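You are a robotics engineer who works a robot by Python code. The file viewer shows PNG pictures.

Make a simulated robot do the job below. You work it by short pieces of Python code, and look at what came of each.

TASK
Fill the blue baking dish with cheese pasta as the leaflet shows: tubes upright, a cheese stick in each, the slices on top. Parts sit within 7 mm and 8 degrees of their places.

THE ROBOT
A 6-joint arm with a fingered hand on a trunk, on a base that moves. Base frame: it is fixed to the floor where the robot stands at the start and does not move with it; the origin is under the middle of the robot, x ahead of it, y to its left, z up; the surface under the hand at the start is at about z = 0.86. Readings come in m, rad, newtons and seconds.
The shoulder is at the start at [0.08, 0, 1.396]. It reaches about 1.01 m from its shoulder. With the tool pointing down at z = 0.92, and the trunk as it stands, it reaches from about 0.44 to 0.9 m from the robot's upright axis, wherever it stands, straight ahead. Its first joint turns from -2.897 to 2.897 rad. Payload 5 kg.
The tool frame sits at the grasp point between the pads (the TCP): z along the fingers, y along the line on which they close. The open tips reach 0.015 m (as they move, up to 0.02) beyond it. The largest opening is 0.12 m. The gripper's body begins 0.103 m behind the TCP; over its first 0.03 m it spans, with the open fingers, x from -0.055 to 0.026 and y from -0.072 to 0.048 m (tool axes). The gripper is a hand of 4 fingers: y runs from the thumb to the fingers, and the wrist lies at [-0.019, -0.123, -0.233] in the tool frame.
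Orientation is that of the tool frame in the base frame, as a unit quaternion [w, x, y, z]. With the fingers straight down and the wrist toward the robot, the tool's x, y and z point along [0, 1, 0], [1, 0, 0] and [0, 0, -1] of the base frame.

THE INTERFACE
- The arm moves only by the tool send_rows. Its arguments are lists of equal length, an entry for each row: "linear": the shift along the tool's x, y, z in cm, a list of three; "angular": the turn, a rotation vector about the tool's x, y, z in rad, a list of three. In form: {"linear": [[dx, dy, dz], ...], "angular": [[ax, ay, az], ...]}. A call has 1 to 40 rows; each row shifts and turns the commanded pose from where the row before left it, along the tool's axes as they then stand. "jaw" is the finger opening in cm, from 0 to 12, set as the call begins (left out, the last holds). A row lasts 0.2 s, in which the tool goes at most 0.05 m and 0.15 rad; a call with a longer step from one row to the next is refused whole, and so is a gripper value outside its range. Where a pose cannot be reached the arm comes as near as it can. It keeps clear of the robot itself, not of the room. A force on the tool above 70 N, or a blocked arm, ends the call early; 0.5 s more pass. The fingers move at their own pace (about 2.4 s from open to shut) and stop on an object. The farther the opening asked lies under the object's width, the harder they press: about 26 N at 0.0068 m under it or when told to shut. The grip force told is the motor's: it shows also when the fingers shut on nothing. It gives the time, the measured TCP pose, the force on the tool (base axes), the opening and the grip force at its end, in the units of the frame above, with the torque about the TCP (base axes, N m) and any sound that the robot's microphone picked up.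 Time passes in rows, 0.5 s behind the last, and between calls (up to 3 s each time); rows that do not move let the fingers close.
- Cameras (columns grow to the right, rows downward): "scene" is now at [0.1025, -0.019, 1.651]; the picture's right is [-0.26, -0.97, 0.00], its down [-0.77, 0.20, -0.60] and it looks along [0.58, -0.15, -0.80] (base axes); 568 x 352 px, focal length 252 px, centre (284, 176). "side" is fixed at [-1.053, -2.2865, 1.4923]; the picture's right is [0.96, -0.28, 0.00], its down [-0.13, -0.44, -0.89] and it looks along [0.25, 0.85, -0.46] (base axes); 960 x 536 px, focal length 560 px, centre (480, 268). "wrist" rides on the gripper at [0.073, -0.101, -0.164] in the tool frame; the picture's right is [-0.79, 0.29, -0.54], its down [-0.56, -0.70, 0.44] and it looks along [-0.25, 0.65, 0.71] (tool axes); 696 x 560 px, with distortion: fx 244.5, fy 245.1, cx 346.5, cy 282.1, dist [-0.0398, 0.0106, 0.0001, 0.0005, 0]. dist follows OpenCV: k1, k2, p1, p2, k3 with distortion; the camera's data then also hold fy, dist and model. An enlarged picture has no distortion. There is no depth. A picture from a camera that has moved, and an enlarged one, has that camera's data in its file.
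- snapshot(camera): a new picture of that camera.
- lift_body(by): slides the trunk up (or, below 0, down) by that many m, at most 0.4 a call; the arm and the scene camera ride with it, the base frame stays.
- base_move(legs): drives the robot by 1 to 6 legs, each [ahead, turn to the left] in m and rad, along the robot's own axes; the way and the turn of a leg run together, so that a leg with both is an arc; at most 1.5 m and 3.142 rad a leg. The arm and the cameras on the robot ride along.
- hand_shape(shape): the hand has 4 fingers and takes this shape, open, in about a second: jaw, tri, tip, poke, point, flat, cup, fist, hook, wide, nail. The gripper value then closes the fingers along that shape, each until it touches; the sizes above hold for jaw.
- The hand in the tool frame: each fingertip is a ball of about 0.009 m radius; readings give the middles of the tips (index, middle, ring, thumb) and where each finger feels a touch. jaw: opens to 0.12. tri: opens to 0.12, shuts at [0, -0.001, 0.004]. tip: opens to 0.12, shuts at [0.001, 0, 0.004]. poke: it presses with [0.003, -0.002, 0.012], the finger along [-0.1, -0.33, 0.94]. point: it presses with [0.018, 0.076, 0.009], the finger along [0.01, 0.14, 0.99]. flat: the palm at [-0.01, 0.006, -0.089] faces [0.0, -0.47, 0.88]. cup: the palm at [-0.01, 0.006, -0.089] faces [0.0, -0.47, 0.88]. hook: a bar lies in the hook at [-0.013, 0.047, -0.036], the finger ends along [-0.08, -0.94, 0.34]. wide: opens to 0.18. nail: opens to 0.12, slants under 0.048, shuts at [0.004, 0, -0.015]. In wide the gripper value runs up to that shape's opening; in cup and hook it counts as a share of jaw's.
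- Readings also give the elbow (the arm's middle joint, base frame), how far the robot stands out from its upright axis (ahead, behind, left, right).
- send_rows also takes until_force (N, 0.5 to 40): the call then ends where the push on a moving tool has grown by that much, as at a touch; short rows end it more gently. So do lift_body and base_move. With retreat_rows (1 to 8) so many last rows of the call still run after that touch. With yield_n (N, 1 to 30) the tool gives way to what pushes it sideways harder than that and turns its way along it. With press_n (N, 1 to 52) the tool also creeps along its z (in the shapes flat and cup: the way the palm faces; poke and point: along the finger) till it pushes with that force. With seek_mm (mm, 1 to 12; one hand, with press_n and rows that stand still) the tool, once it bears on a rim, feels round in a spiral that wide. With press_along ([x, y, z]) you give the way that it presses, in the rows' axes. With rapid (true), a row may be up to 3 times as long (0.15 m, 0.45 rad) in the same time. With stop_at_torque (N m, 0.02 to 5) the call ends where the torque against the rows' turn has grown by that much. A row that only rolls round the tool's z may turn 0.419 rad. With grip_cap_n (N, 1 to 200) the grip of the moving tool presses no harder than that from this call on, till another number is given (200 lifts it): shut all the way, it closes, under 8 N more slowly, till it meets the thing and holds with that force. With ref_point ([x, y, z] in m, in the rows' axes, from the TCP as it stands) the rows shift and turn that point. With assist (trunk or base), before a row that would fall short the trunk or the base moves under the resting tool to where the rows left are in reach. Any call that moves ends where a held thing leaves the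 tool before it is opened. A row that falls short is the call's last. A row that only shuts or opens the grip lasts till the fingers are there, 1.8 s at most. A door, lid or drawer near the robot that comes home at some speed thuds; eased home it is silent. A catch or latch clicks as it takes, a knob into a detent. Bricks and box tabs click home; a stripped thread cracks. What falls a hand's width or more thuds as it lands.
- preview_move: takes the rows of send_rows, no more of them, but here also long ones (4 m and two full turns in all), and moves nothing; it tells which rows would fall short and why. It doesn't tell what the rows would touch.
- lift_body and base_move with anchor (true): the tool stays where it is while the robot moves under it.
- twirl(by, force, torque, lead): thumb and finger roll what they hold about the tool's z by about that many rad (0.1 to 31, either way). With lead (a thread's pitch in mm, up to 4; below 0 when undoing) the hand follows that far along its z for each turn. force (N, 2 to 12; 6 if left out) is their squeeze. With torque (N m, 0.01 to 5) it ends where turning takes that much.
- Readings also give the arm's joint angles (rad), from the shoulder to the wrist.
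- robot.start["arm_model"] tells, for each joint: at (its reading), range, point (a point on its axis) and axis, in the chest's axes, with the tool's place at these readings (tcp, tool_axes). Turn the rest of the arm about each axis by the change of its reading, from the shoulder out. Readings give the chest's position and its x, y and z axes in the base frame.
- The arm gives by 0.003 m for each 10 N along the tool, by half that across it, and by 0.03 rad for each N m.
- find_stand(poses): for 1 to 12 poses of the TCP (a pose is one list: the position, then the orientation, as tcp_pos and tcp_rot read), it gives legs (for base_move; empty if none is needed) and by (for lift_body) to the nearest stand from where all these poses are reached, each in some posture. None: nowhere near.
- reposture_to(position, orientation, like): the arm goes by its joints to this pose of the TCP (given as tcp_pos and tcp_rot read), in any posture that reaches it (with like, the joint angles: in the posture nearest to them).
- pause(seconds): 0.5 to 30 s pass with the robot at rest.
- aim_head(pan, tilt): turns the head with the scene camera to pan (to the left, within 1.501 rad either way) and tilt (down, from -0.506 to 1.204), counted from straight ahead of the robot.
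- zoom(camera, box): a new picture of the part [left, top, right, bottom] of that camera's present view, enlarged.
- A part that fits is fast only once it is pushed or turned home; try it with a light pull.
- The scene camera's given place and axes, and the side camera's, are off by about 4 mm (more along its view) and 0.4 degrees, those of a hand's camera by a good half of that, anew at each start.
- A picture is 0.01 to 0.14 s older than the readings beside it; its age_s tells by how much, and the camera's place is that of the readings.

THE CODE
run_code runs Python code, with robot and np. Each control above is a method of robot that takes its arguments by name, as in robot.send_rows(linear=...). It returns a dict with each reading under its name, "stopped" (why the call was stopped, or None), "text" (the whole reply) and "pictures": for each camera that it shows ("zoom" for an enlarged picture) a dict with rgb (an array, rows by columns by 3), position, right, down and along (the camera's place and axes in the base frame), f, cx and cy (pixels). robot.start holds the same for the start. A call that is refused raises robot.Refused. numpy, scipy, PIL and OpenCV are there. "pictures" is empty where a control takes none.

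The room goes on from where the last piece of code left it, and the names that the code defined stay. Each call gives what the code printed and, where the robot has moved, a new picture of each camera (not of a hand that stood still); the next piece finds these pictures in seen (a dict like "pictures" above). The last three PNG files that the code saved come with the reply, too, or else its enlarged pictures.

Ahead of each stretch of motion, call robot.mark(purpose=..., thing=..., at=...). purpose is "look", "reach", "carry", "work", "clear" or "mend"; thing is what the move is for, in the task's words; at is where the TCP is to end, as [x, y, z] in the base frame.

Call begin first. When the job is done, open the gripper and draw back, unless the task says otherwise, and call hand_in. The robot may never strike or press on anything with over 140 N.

Request:
begin()

```text
The code runs in /workdir/runs/start0.
t: 0.0
tcp_pos: [0.5631, 0.1923, 1.0641]
tcp_rot: [0.0, 0.707, 0.707, 0.0]
ft_force: [-0.8, -0.2, 0.2]
wrist_torque: [-0.02, 0.04, -0.01]
finger_gap: 0.1193
grip_force: 0.0
shape: jaw
fingertips: [[0.0084, 0.0684, 0.0036], [-0.0146, 0.0688, 0.0045], [-0.0354, 0.0692, 0.0], [0.0, -0.0691, 0.0021]]
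joint angles: [-0.443, 0.372, 0.0, 2.201, -0.283, -1.962, 0.253]
elbow: [0.2462, 0.0786, 1.0317]
trunk travel left (down, up): [-0.675, 0.165]
robot x, y, heading: [-0.0011, -0.0024, 0.001]
stands out: [0.656, 0.296, 0.338, 0.338]
chest position: [0.0001, 0.0011, 1.3958]
chest axes: [[1.0, 0.0, -0.0001], [0.0, 1.0, -0.0001], [0.0001, 0.0001, 1.0]]
head pan, tilt: [-0.258, 0.925]
at 0 s; pictures: scene, wrist, side
```

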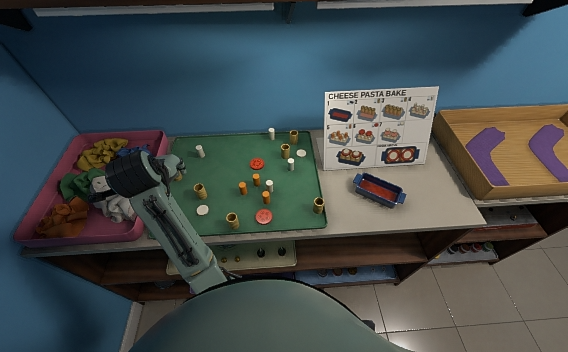

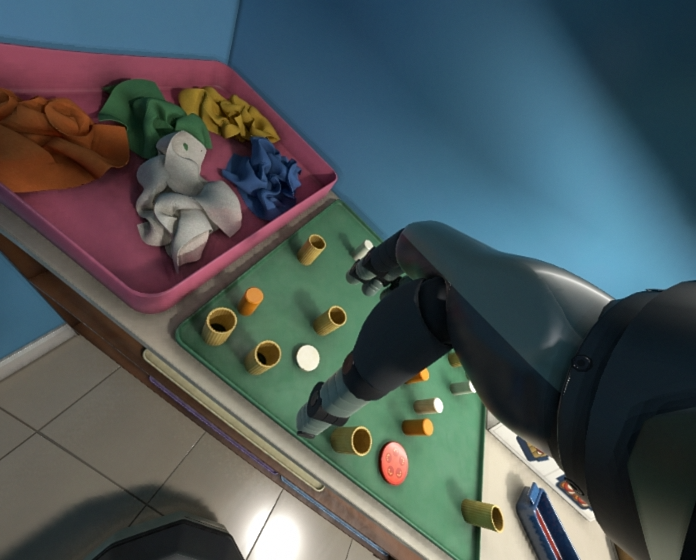

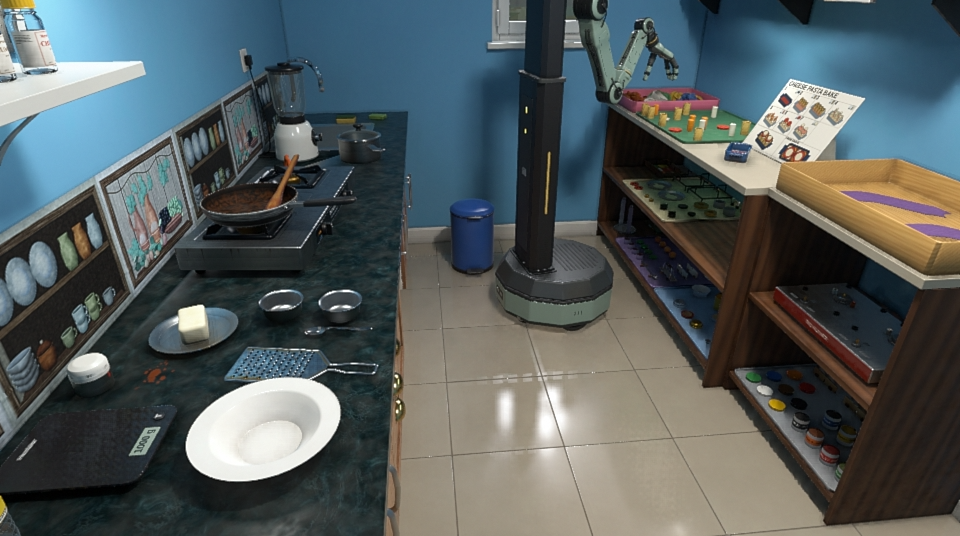

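```python
from PIL import Image
import cv2
print(robot.start.keys())
print(robot.start['arm_model'])
z=robot.zoom(camera='scene', box=[318,80,444,176])
p=z['pictures']['zoom']; print({k:v for k,v in p.items() if k!='rgb'}, p['rgb'].shape)
Image.fromarray(p['rgb']).save('leaf.png')
z=robot.zoom(camera='scene', box=[160,120,340,240])
Image.fromarray(z['pictures']['zoom']['rgb']).save('tray.png')
z=robot.zoom(camera='scene', box=[340,160,420,220])
Image.fromarray(z['pictures']['zoom']['rgb']).save('dish.png')
```

```text
dict_keys(['stopped', 'text', 't', 'tcp_pos', 'tcp_rot', 'ft_force', 'wrist_torque', 'finger_gap', 'grip_force', 'shape', 'fingertips', 'joint angles', 'elbow', 'trunk travel left (down, up)', 'robot x, y, heading', 'stands out', 'chest position', 'chest axes', 'head pan, tilt', 'pictures', 'arm_model'])
{'at': [-0.44384, 0.37228, 0.0, 2.20086, -0.28292, -1.96123, 0.2529], 'range': [[-2.86234, 2.86234], [-1.15192, 2.16421], [0.0, 0.0], [0.03491, 2.56563], [-2.86234, 2.86234], [-2.00713, 2.00713], [-3.00197, 3.00197]], 'point': [[0.0799, -0.0001, 0.1051], [0.0799, -0.0001, 0.0001], [0.12, 0.019, -0.1137], [0.2462, 0.079, -0.365], [0.3286, 0.1182, -0.2942], [0.4409, 0.1716, -0.0994], [0.483, 0.1716, -0.1553]], 'axis': [[0.0001, 0.0001, -1.0], [0.4295, -0.9031, 0.0], [0.0, 0.0, 0.0], [0.4295, -0.9031, 0.0], [0.486, 0.2311, 0.8429], [0.1999, -0.9682, 0.1502], [0.6018, 0.0004, -0.7987]], 'slides': [False, False, False, False, False, False, False], 'tcp': [0.5638, 0.1911, -0.3324], 'tool_axes': [[-0.0001, 1.0, 0.0004], [1.0, 0.0001, 0.0], [0.0, 0.0004, -1.0]]}
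{'position': array([ 0.1025, -0.019 ,  1.651 ]), 'right': array([-2.552e-01, -9.669e-01,  1.000e-04]), 'down': array([-0.7724,  0.2038, -0.6016]), 'along': array([ 0.5816, -0.1536, -0.7988]), 'f': 922.4, 'cx': -71.7, 'cy': 352.0, 'age_s': 0.035} (352, 568, 3)
at 0 s; pictures: leaf.png, tray.png, dish.png
```

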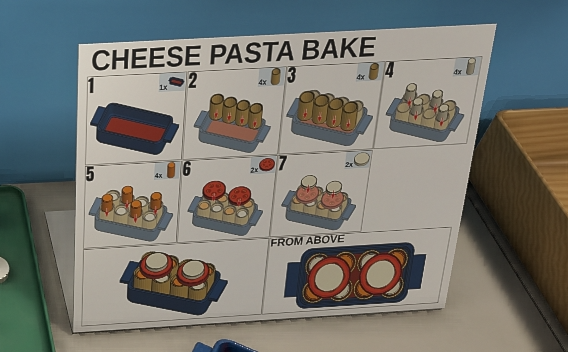

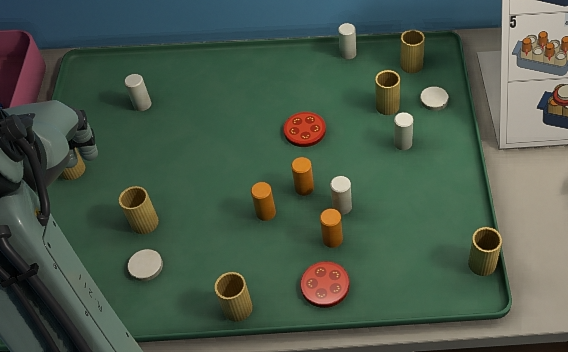

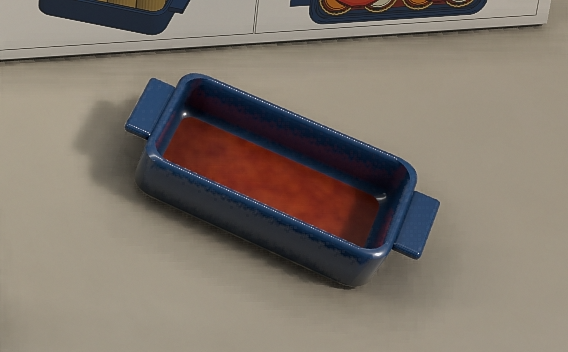

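```python
def zsave(cam, box, name, scale=2):
    z=robot.zoom(camera=cam, box=box); p=z['pictures']['zoom']
    im=Image.fromarray(p['rgb'])
    if scale!=1: im=im.resize((im.width*scale,im.height*scale),Image.BICUBIC)
    im.save(name); return p
zsave('scene',[322,96,382,128],'a.png')
zsave('scene',[378,92,440,126],'b.png')
zsave('scene',[322,120,402,148],'c.png')
```

```text
at 0 s; pictures: a.png, b.png, c.png
```

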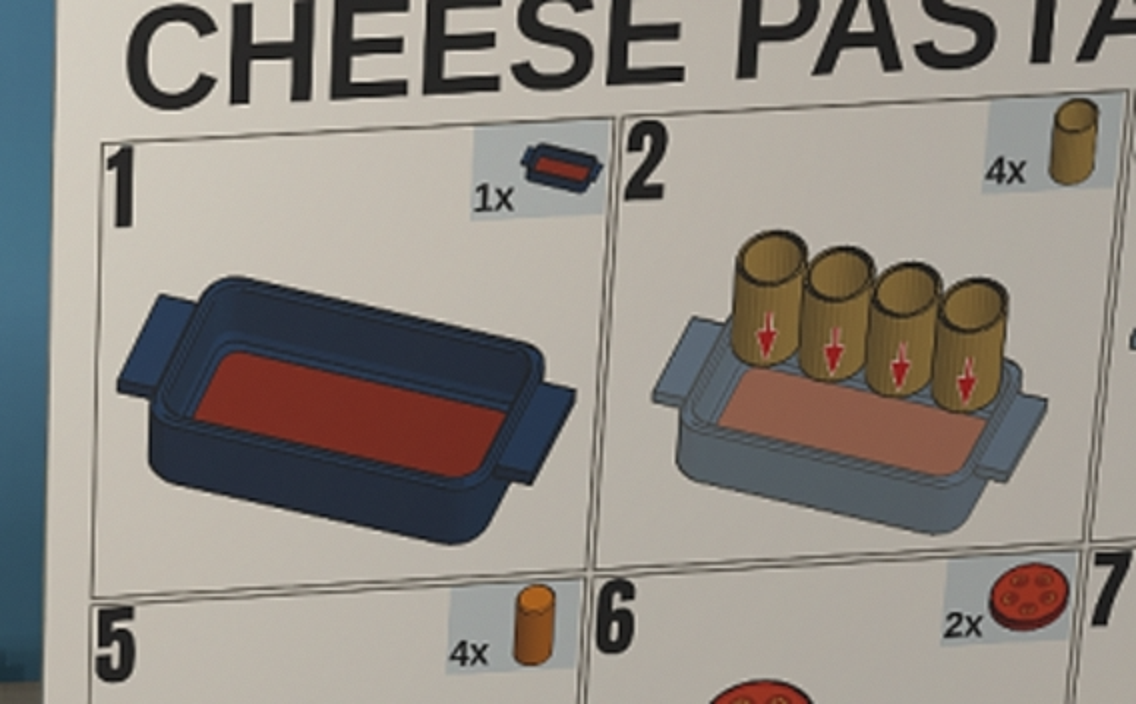

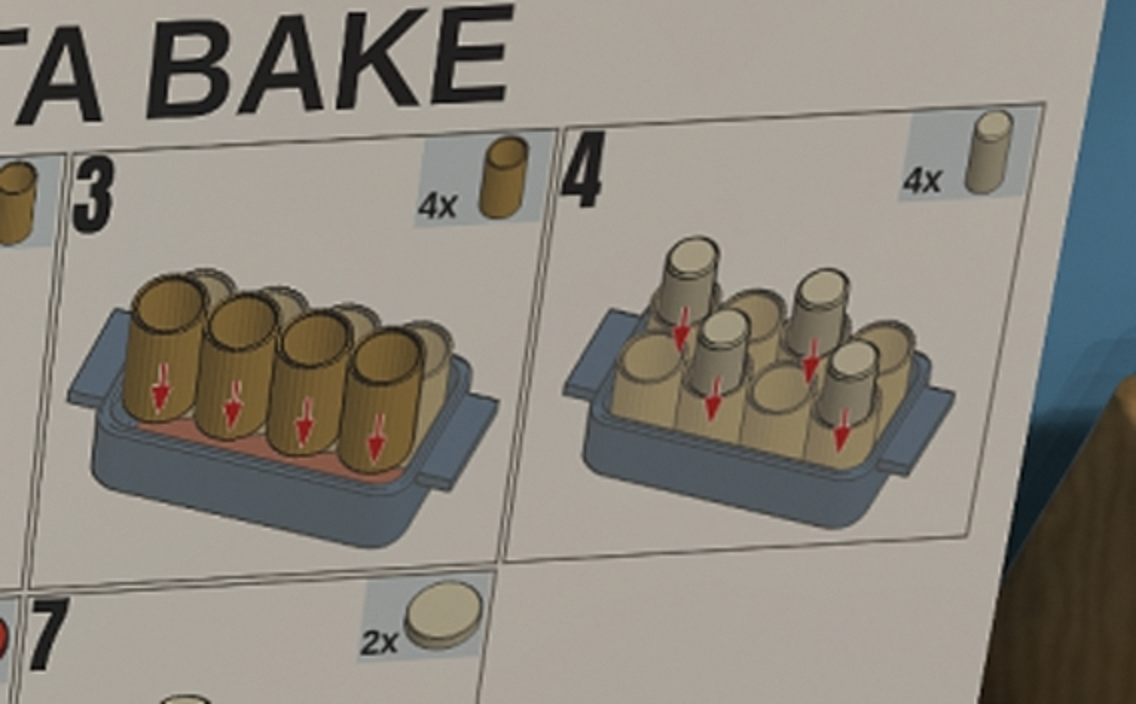

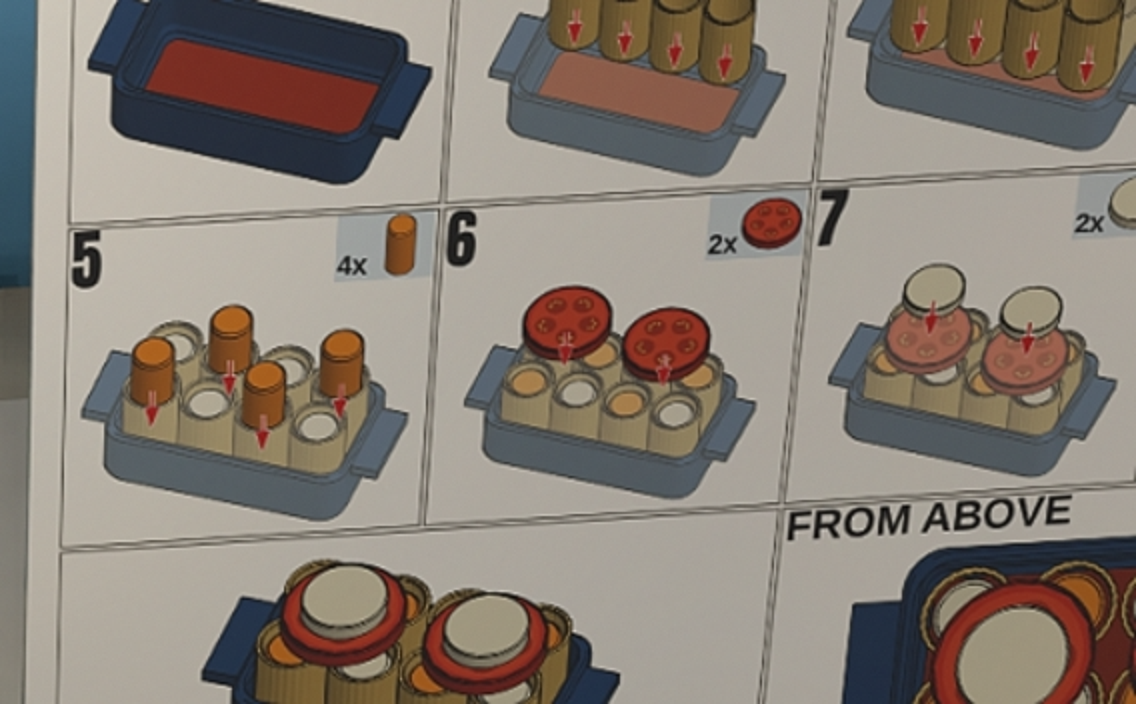

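```python
zsave('scene',[325,142,380,172],'a.png')
zsave('scene',[376,140,430,170],'b.png')
zsave('side',[745,70,875,170],'c.png',1)
```

```text
at 0 s; pictures: a.png, b.png, c.png
```

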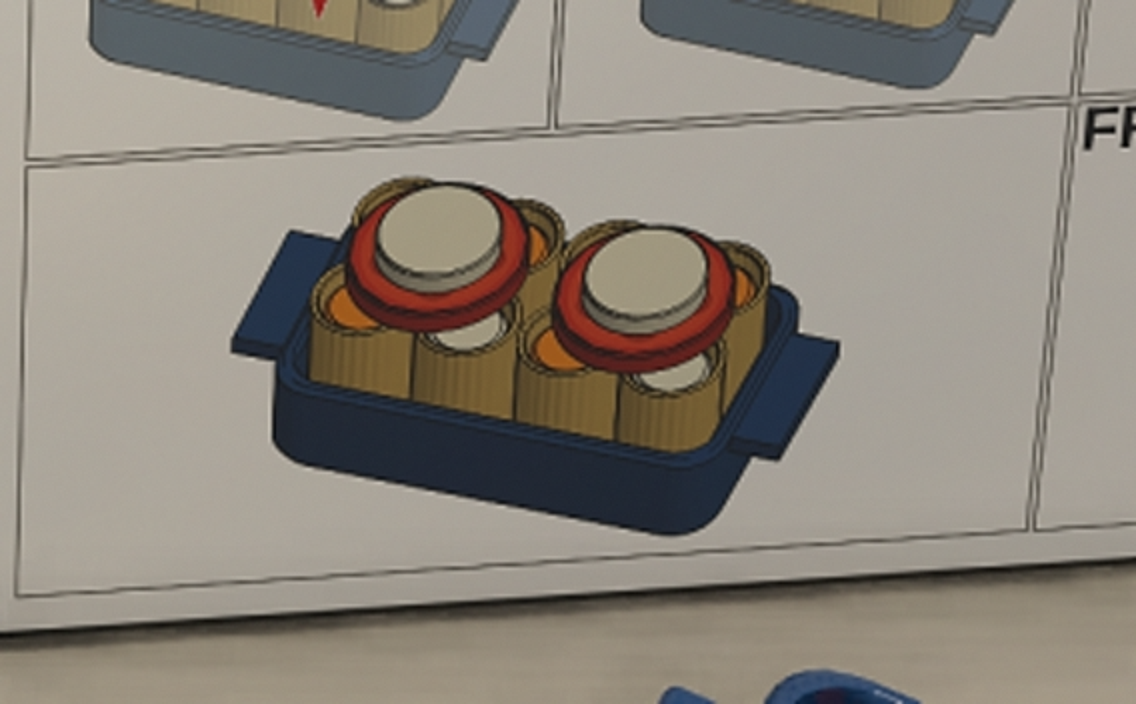

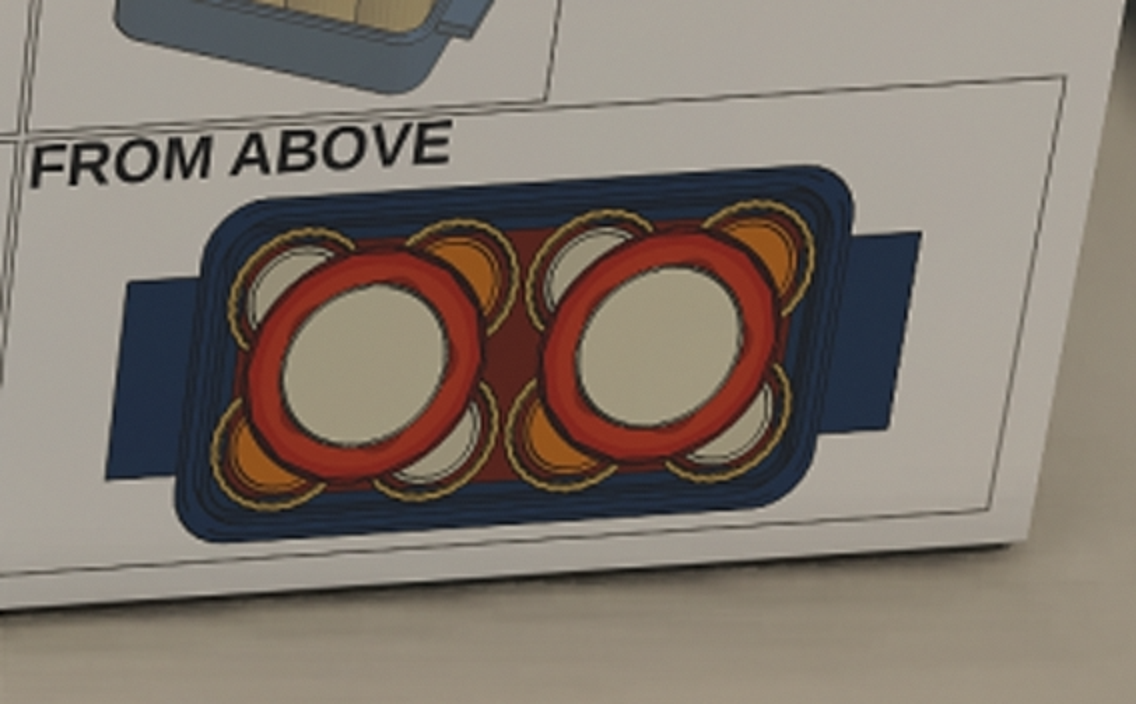

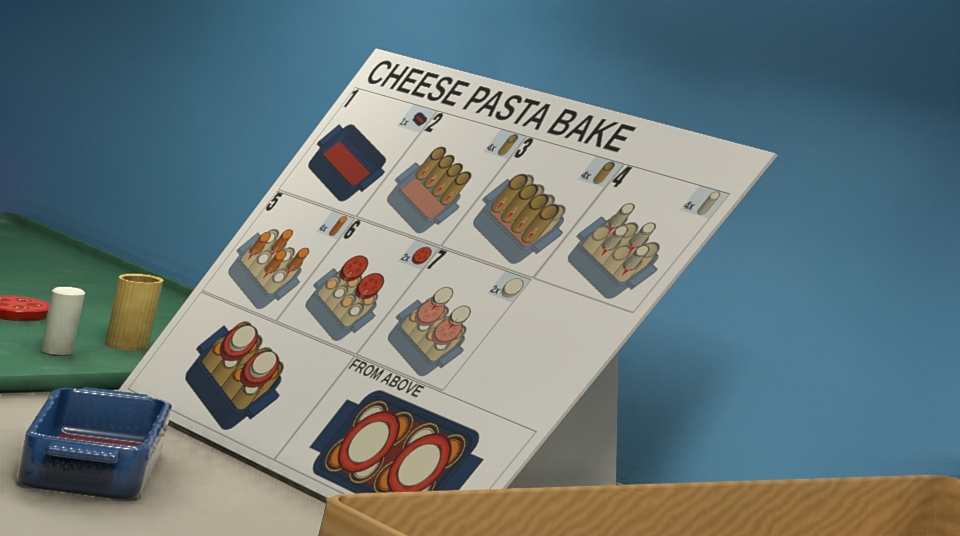

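```python
def ray(p,u,v):
    if 'dist' in p and p['dist'] is not None:
        K=np.array([[p['f'],0,p['cx']],[0,p.get('fy',p['f']),p['cy']],[0,0,1]])
        xy=cv2.undistortPoints(np.array([[[u,v]]],float),K,np.array(p['dist'],float))[0,0]
    else: xy=((u-p['cx'])/p['f'],(v-p['cy'])/p['f'])
    d=p['along']+xy[0]*p['right']+xy[1]*p['down']
    return np.array(p['position']),d/np.linalg.norm(d)
def onz(p,u,v,z):
    o,d=ray(p,u,v); return o+d*(z-o[2])/d[2]
def proj(p,P):
    P=np.atleast_2d(P)-p['position']
    c=np.stack([P@p['right'],P@p['down'],P@p['along']],1)
    if 'dist' in p and p['dist'] is not None:
        K=np.array([[p['f'],0,p['cx']],[0,p.get('fy',p['f']),p['cy']],[0,0,1]])
        return cv2.projectPoints(c,np.zeros(3),np.zeros(3),K,np.array(p['dist'],float))[0][:,0]
    return np.stack([p['cx']+p['f']*c[:,0]/c[:,2],p['cy']+p['f']*c[:,1]/c[:,2]],1)
def tri(rs):
    A=np.zeros((3,3));b=np.zeros(3)
    for o,d in rs:
        M=np.eye(3)-np.outer(d,d);A+=M;b+=M@o
    X=np.linalg.solve(A,b)
    return X,[np.linalg.norm(np.cross(X-o,d)) for o,d in rs]
S0=robot.start['pictures']
print({k:v for k,v in S0['wrist'].items() if k!='rgb'})
pd_s=zsave('scene',[340,160,420,220],'a.png')
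pd_d=zsave('side',[660,105,780,172],'b.png',1)
pw=zsave('wrist',[170,200,420,400],'c.png',1)
for p in (pd_s,pd_d,pw): print({k:v for k,v in p.items() if k!='rgb'},p['rgb'].shape)
```

```text
{'position': array([0.463 , 0.2643, 1.2276]), 'right': array([ 0.2889, -0.789 ,  0.5423]), 'down': array([-0.6998, -0.5605, -0.4428]), 'along': array([ 0.6532, -0.2515, -0.7141]), 'f': 244.5, 'cx': 346.5, 'cy': 282.1, 'fy': 245.1, 'dist': array([-0.0398,  0.0106,  0.0001,  0.0005,  0.    ]), 'model': 'radial', 'age_s': 0.045}
{'position': array([ 0.1025, -0.019 ,  1.651 ]), 'right': array([-2.552e-01, -9.669e-01,  1.000e-04]), 'down': array([-0.7724,  0.2038, -0.6016]), 'along': array([ 0.5816, -0.1536, -0.7988]), 'f': 1475.9, 'cx': -279.2, 'cy': 93.9, 'age_s': 0.035} (352, 568, 3)
{'position': array([-1.053 , -2.2865,  1.4923]), 'right': array([ 0.9609, -0.2768,  0.    ]), 'down': array([-0.1271, -0.4413, -0.8883]), 'along': array([ 0.2459,  0.8536, -0.4593]), 'f': 4479.6, 'cx': -1440.0, 'cy': 1304.0, 'age_s': 0.098} (536, 960, 3)
{'position': array([0.463 , 0.2643, 1.2276]), 'right': array([ 0.2889, -0.789 ,  0.5423]), 'down': array([-0.6998, -0.5605, -0.4428]), 'along': array([ 0.6532, -0.2515, -0.7141]), 'f': 666.1, 'cx': 493.5, 'cy': 230.6, 'age_s': 0.045} (562, 696, 3)
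at 0 s; pictures: a.png, b.png, c.png
```

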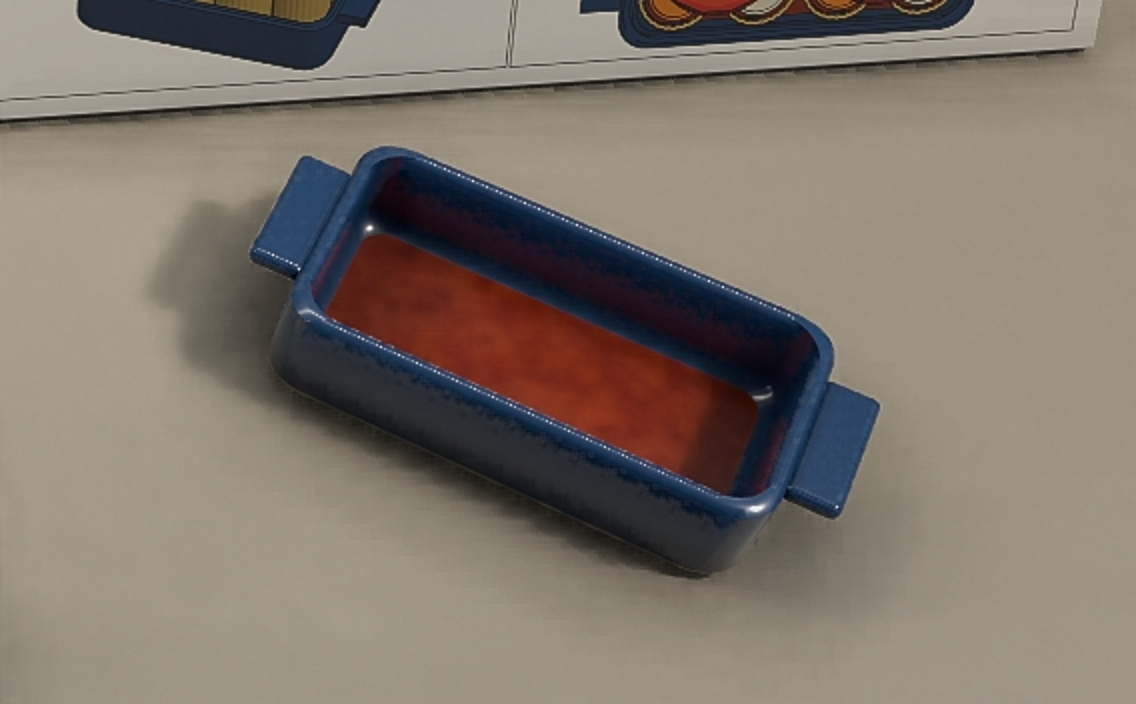

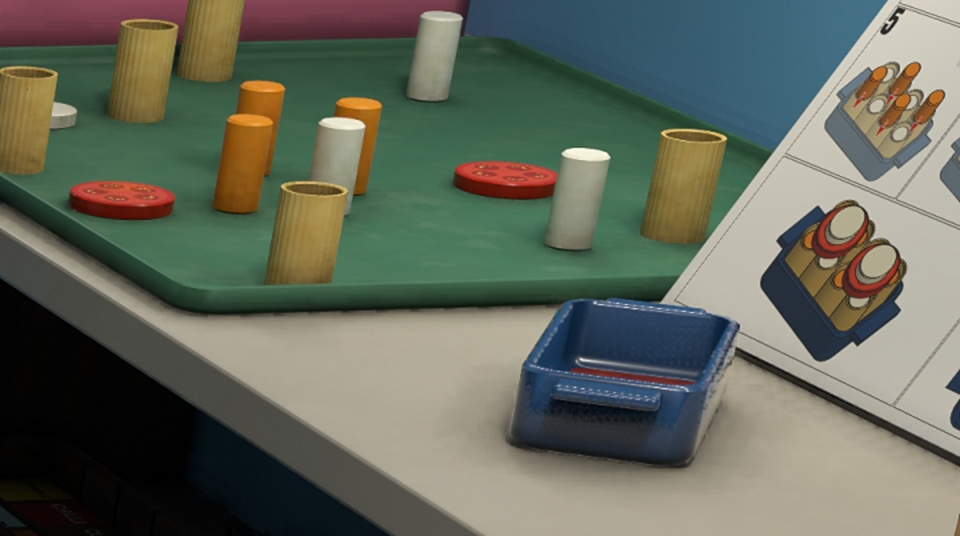

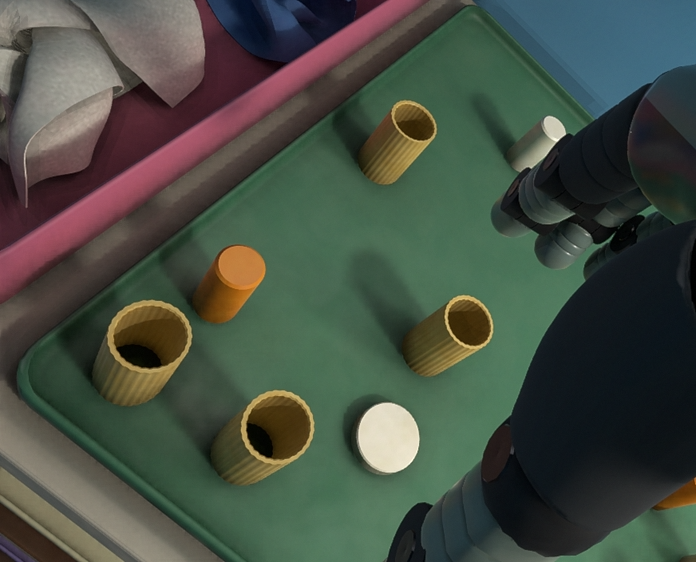

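```python
def mosaic(cam, box, s=6):
    # returns a virtual camera of the box at scale s built of zooms
    base=robot.snapshot(camera=cam)['pictures'][cam]
    H,W=base['rgb'].shape[:2]
    l,t,r,b=box
    Wm,Hm=int((r-l)*s),int((b-t)*s)
    out=np.zeros((Hm,Wm,3),np.uint8)
    f=base['f']*s; cx=(base['cx']-l)*s; cy=(base['cy']-t)*s
    tw,th=W/s,H/s
    y=t
    while y<b:
        x=l
        while x<r:
            x0=min(x,W-tw); y0=min(y,H-th)
            p=robot.zoom(camera=cam,box=[x0,y0,x0+tw,y0+th])['pictures']['zoom']
            k=f/p['f']
            M=np.array([[k,0,cx-k*p['cx']],[0,k,cy-k*p['cy']]])
            w=cv2.warpAffine(p['rgb'],M,(Wm,Hm),flags=cv2.INTER_CUBIC)
            m=cv2.warpAffine(np.ones(p['rgb'].shape[:2],np.uint8)*255,M,(Wm,Hm))
            m=cv2.erode(m,np.ones((3,3),np.uint8))>250
            out[m]=w[m]
            x+=tw-2
        y+=th-2
    q={k:base[k] for k in ('position','right','down','along')}
    q.update(f=f,cx=cx,cy=cy,rgb=out)
    return q
def save(p,name,crop=None,scale=1):
    im=Image.fromarray(p['rgb'] if isinstance(p,dict) else p)
    if crop: im=im.crop(crop)
    if scale!=1: im=im.resize((int(im.width*scale),int(im.height*scale)),Image.BICUBIC)
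    im.save(name)
MS0=mosaic('scene',[160,120,340,236])
MD0=mosaic('side',[625,90,765,170])
save(MS0,'a.png'); save(MD0,'b.png')
print(MS0['rgb'].shape,MD0['rgb'].shape)
```

```text
(696, 1080, 3) (480, 840, 3)
at 0 s; pictures: a.png, b.png
```

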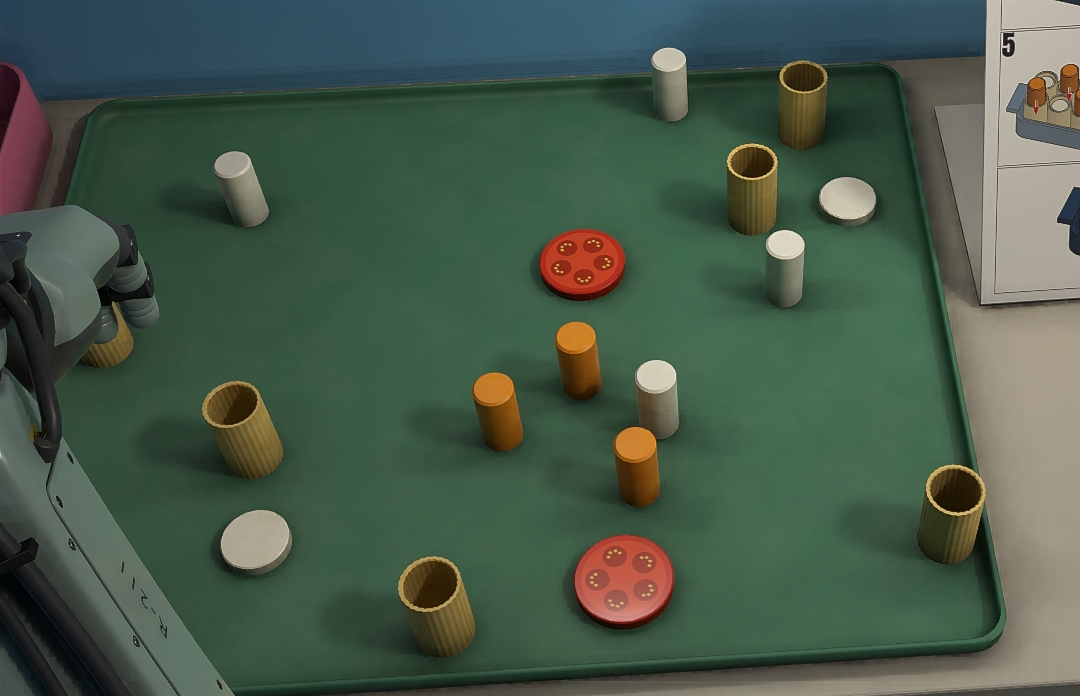

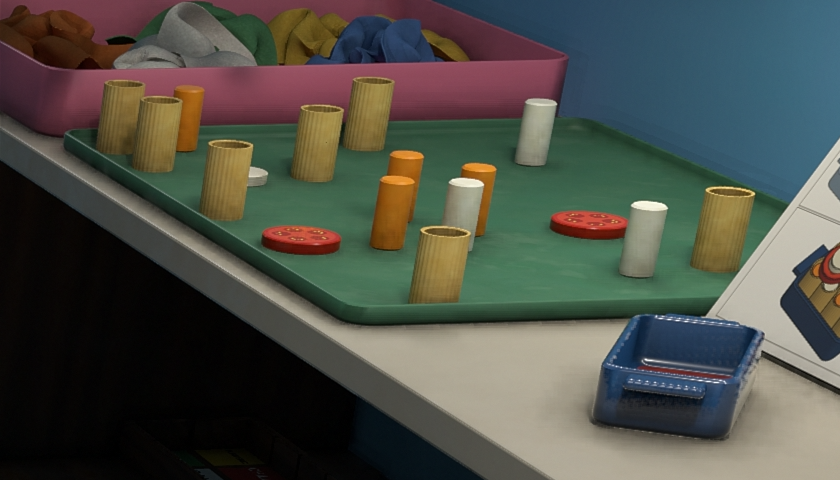

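```python
MW0=mosaic('wrist',[170,190,600,560],s=2.5)
save(MW0,'a.png')
obs={ # top centres: scene, side
'T_nr':((955,488),(444,232)),'T_nm':((430,583),(230,145)),'T_ml':((231,403),(321,109)),'T_r':((752,162),(729,191)),
'W_l':((233,164),(540,102)),'W_m':((656,376),(466,182)),'W_r':((785,244),(649,205)),
'O_l':((493,388),(406,155)),'O_b':((576,336),(479,167)),'O_f':((635,443),(397,180)),
'R_f':((624,576),(301,234)),'R_b':((583,260),(589,218))}
for k,(a,b) in obs.items():
    X,e=tri([ray(MS0,*a),ray(MD0,*b)]); print(k,X.round(4),np.round(e,4))
```

```text
T_nr [ 0.5018 -0.2478  0.9232] [0.0027 0.0027]
T_nm [0.516  0.0459 0.9241] [0.0016 0.0016]
T_ml [0.6618 0.1424 0.9249] [0.0014 0.0014]
T_r [ 0.7755 -0.2032  0.9237] [0.0046 0.0046]
W_l [0.8621 0.1308 0.9207] [0.0027 0.0027]
W_m [ 0.6234 -0.103   0.9194] [0.0033 0.0033]
W_r [ 0.7049 -0.2061  0.9189] [0.0043 0.0043]
O_l [ 0.6385 -0.0073  0.9194] [0.0024 0.0024]
O_b [ 0.6643 -0.0624  0.9198] [0.003 0.003]
O_f [ 0.5796 -0.0805  0.9193] [0.0027 0.0027]
R_f [ 0.519  -0.0584  0.8777] [0.0022 0.0022]
R_b [ 0.7578 -0.0816  0.8786] [0.0036 0.0036]
at 0 s; pictures: a.png
```

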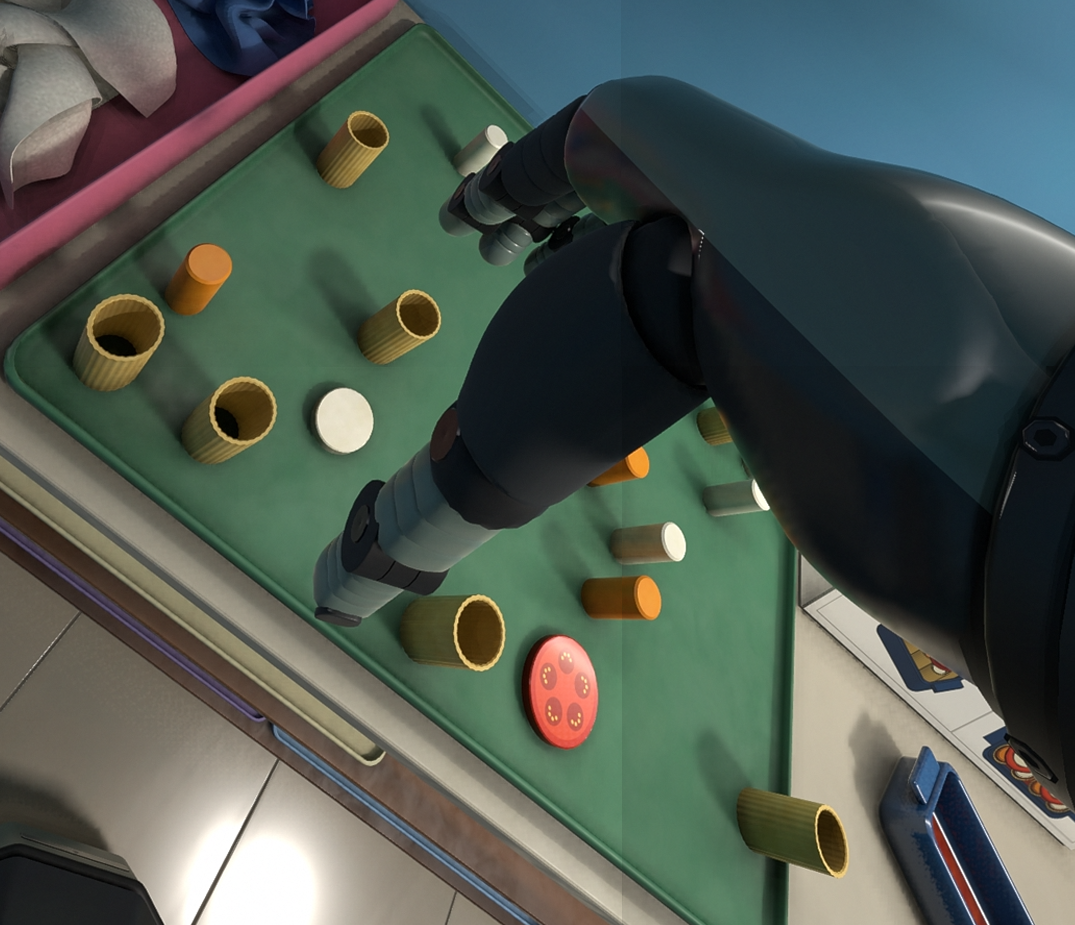

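```python
ML=mosaic('scene',[318,82,444,216])
MLd=mosaic('side',[715,72,870,170])
save(ML,'a.png'); save(MLd,'b.png')
```

```text
at 0 s; pictures: a.png, b.png
```

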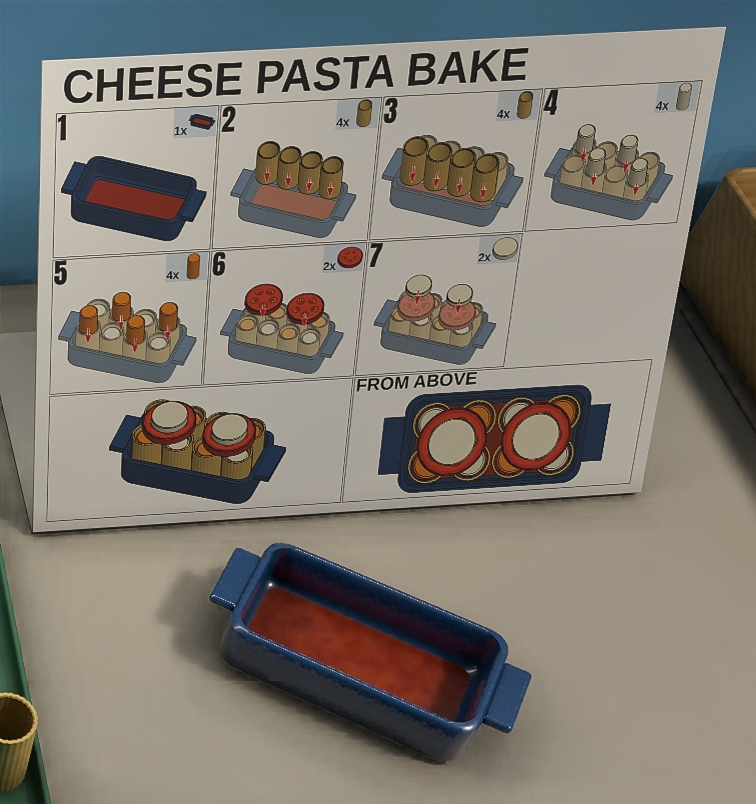

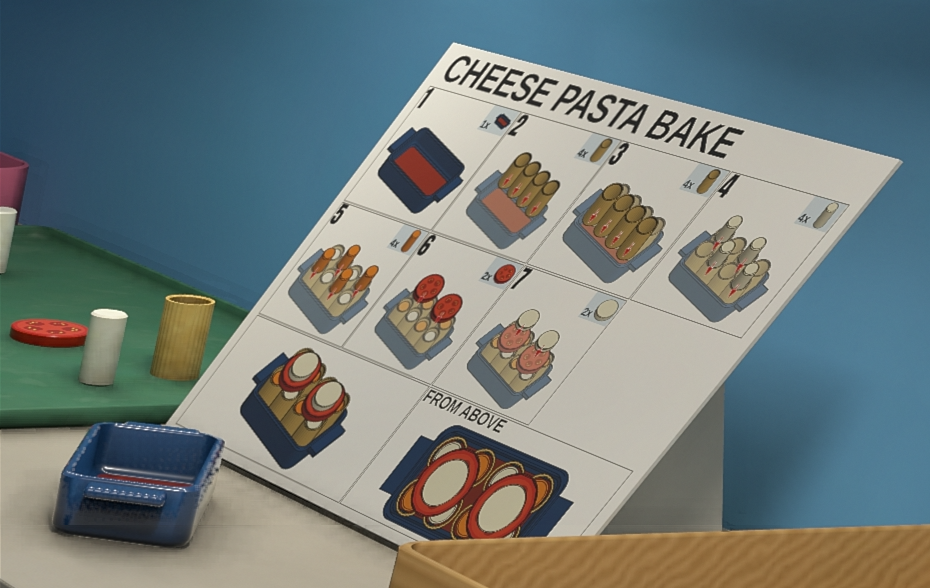

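```python
TL,e=tri([ray(ML,42.5,61),ray(MLd,453,42.5)]);print(TL,e)
TR,e=tri([ray(ML,725.5,27.5),ray(MLd,898,158)]);print(TR,e)
BL=onz(ML,33,533,0.864);BR=onz(ML,640,492,0.864);print(BL,BR, np.linalg.norm(TL-TR),np.linalg.norm(BL-BR),np.linalg.norm(TL-BL),np.linalg.norm(TR-BR))
Wl=np.linalg.norm(BL-BR);Hl=np.linalg.norm(TL-BL)
s=6000
Hm=cv2.getPerspectiveTransform(np.float32([[42.5,61],[725.5,27.5],[640,492],[33,533]]),np.float32([[0,0],[Wl*s,0],[Wl*s,Hl*s],[0,Hl*s]]))
R=cv2.warpPerspective(ML['rgb'],Hm,(int(Wl*s),int(Hl*s)),flags=cv2.INTER_CUBIC)
print(R.shape)
save(R,'a.png',crop=(int(Wl*s*0.5),int(Hl*s*0.7),int(Wl*s),int(Hl*s)))
for nm,(u,v) in dict(l1=(303,156),l2=(251,252),r1=(879,402),r2=(837,510)).items(): print(nm,onz(pd_s,u/2,v/2,0.898))
```

```text
[ 0.8108797  -0.35648809  1.12553994] [np.float64(0.005198075185390912), np.float64(0.005198075185391014)]
[ 0.74118615 -0.7681514   1.12472302] [np.float64(0.0067729771038796665), np.float64(0.0067729771038798825)]
[ 0.66030002 -0.32880804  0.864     ] [ 0.58873168 -0.73839599  0.864     ] 0.4175218969187312 0.4157936054997904 0.3030570329444504 0.303486807434391
(1818, 2494, 3)
l1 [ 0.59238705 -0.4352398   0.898     ]
l2 [ 0.56145035 -0.40326163  0.898     ]
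r1 [ 0.46118985 -0.5639461   0.898     ]
r2 [ 0.43060101 -0.53158908  0.898     ]
at 0 s; pictures: a.png
```

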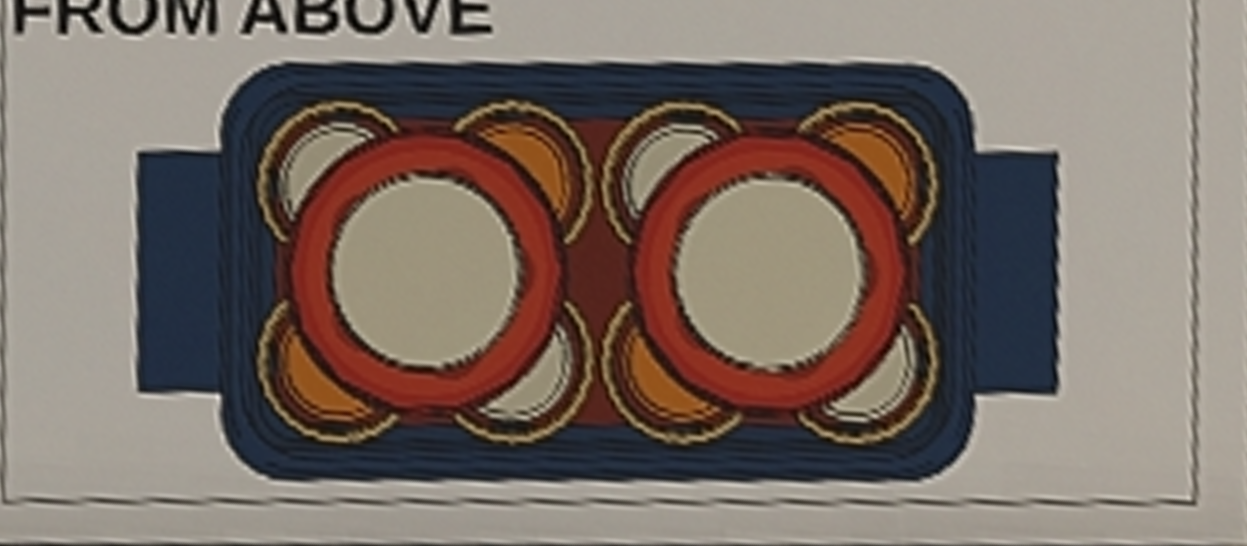

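```python
from scipy import ndimage as ndi, optimize as opt
from scipy.spatial.transform import Rotation as Rot
def rectify(p,c,half=0.03,res=0.0002,ax=None):
    # top view about c (3d); image right = ax0, image down = ax1
    if ax is None: ax=(np.array([0,-1.,0]),np.array([-1.,0,0]))
    hx,hy=(half,half) if np.isscalar(half) else half
    a=np.arange(-hx,hx+1e-9,res); b=np.arange(-hy,hy+1e-9,res)
    A,B=np.meshgrid(a,b)
    P=np.array(c)+A[...,None]*ax[0]+B[...,None]*ax[1]
    uv=proj(p,P.reshape(-1,3)).reshape(A.shape+(2,)).astype(np.float32)
    return cv2.remap(p['rgb'],uv[...,0]-PO,uv[...,1]-PO,cv2.INTER_CUBIC)
PO=0.5
TH=np.linspace(0,2*np.pi,120,endpoint=False)
def samp(g,p,P):
    uv=proj(p,P.reshape(-1,3))-PO
    return ndi.map_coordinates(g,[uv[:,1],uv[:,0]],order=1,mode='nearest').reshape(P.shape[:-1])
def circ(c,r,th=TH): return np.array(c)+np.stack([r*np.cos(th),r*np.sin(th),0*th],1)
def gray(p,sig=0.7):
    return ndi.gaussian_filter(np.log(p['rgb'].astype(float)@np.array([0.6,0.3,0.1])+15),sig)
def fit_ring(p,c,r0,kind='ring',srch=0.004,g=None,th=TH):
    if g is None: g=gray(p)
    def score(v):
        cc=np.array([v[0],v[1],c[2]]); r=v[2]
        if kind=='ring':
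            m=samp(g,p,circ(cc,r,th)); a=samp(g,p,circ(cc,r-0.0018,th)); b=samp(g,p,circ(cc,r+0.0018,th))
            return np.mean(np.tanh((m-a)*2)+np.tanh((m-b)*2))
        a=samp(g,p,circ(cc,r-0.0005,th)); b=samp(g,p,circ(cc,r+0.0005,th))
        return np.mean(np.tanh((a-b)*4))
    best=max(((score((c[0]+dx,c[1]+dy,r0*k)),dx,dy,k) for dx in np.arange(-srch,srch+1e-9,0.0008) for dy in np.arange(-srch,srch+1e-9,0.0008) for k in (0.96,1,1.04)))
    v0=np.array([c[0]+best[1],c[1]+best[2],r0*best[3]])
    res=opt.minimize(lambda v:-score(v),v0,method='Nelder-Mead',options=dict(initial_simplex=np.vstack([v0,v0+np.eye(3)*0.0004]),xatol=1e-5,fatol=1e-5))
    return np.array([res.x[0],res.x[1],c[2]]),res.x[2],-res.fun
def tile(ims,n=6,labels=None):
    h,w=ims[0].shape[:2]; rows=(len(ims)+n-1)//n
    out=np.zeros((rows*h,n*w,3),np.uint8)
    for i,im in enumerate(ims):
        im=im.copy()
        if labels: cv2.putText(im,labels[i],(3,14),cv2.FONT_HERSHEY_SIMPLEX,0.45,(255,255,0),1)
        out[(i//n)*h:(i//n+1)*h,(i%n)*w:(i%n+1)*w]=im
    return out
def showfit(p,c,r,half=0.022,res=0.00025):
    im=rectify(p,c,half,res); m=half/res
    for t in TH[::4]: cv2.circle(im,(int(round(m+r/res*np.cos(t))),int(round(m+r/res*np.sin(t)))),1,(0,255,255),-1)
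    return im
ZT={'T':0.924,'W':0.919,'O':0.919,'R':0.877,'M':0.876}
RR={'T':0.0155,'W':0.0115,'O':0.0115,'R':0.027,'M':0.019}
clS={'T_nr':(955,488),'T_nm':(430,583),'T_ml':(231,403),'T_r':(752,162),'T_fr':(803,77),'W_l':(233,164),'W_m':(656,376),'W_r':(785,244),'W_f':(669,59),'O_l':(493,388),'O_b':(576,336),'O_f':(635,443),'R_f':(624,576),'R_b':(583,260),'M_l':(256,538),'M_r':(848,198)}
clW={'T_nr':(831,841),'T_nm':(479,632),'T_ml':(418,313),'T_fl':(368,131),'T_nl':(126,327),'T_nl2':(243,411),'O_ll':(209,263),'W_m':(674,541),'O_f':(648,598),'M_l':(344,420),'R_f':(563,691)}
F={}
ims=[];lb=[]
for nm,p,cl in (('S',MS0,clS),('W',MW0,clW)):
    g=gray(p)
    for k,uv in cl.items():
        c=onz(p,*uv,ZT[k[0]])
        cc,r,sc=fit_ring(p,c,RR[k[0]],'ring' if k[0]=='T' else 'disc',0.0016,g)
        F[nm,k]=(proj(p,cc)[0],r,cc); print(nm,k,cc.round(4),round(r,4),round(sc,2))
        ims.append(showfit(p,cc,r,0.03,0.0004)); lb.append(nm+k)
save(tile(ims,7,lb),'a.png')
```

```text
S T_nr [ 0.4971 -0.246   0.924 ] 0.0155 1.74
S T_nm [0.5138 0.0465 0.924 ] 0.0155 1.65
S T_ml [0.6597 0.1425 0.924 ] 0.0155 1.47
S T_r [ 0.7694 -0.2008  0.924 ] 0.0154 1.67
S T_fr [ 0.8381 -0.2558  0.924 ] 0.0153 1.58
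S W_l [0.8598 0.1322 0.919 ] 0.0122 0.82
S W_m [ 0.6196 -0.1012  0.919 ] 0.0123 0.91
S W_r [ 0.6991 -0.2036  0.919 ] 0.0123 0.95
S W_f [ 0.8845 -0.1706  0.919 ] 0.0123 0.87
S O_l [ 0.6351 -0.0066  0.919 ] 0.0121 0.84
S O_b [ 0.6602 -0.0608  0.919 ] 0.0121 0.84
S O_f [ 0.5757 -0.0791  0.919 ] 0.0124 0.89
S R_f [ 0.5156 -0.057   0.877 ] 0.0282 0.89
S R_b [ 0.7543 -0.0797  0.877 ] 0.0285 0.77
S M_l [0.5962 0.1457 0.876 ] 0.0197 0.96
S M_r [ 0.7638 -0.2677  0.876 ] 0.0197 0.97
W T_nr [ 0.5153 -0.2291  0.924 ] 0.0151 1.26
W T_nm [0.5292 0.0547 0.924 ] 0.0152 1.8
W T_ml [0.6718 0.1495 0.924 ] 0.0152 1.59
W T_fl [0.7781 0.2355 0.924 ] 0.0152 1.3
W T_nl [0.5754 0.2827 0.924 ] 0.0152 1.61
W T_nl2 [0.5684 0.2159 0.924 ] 0.0153 1.69
W O_ll [0.6281 0.2693 0.919 ] 0.0118 0.78
W W_m [ 0.6343 -0.088   0.919 ] 0.0122 0.87
W O_f [ 0.5911 -0.0667  0.919 ] 0.0121 0.81
W M_l [0.61   0.1511 0.876 ] 0.0194 0.98
W R_f [ 0.5324 -0.0473  0.877 ] 0.0275 0.89
at 0 s; pictures: a.png
```

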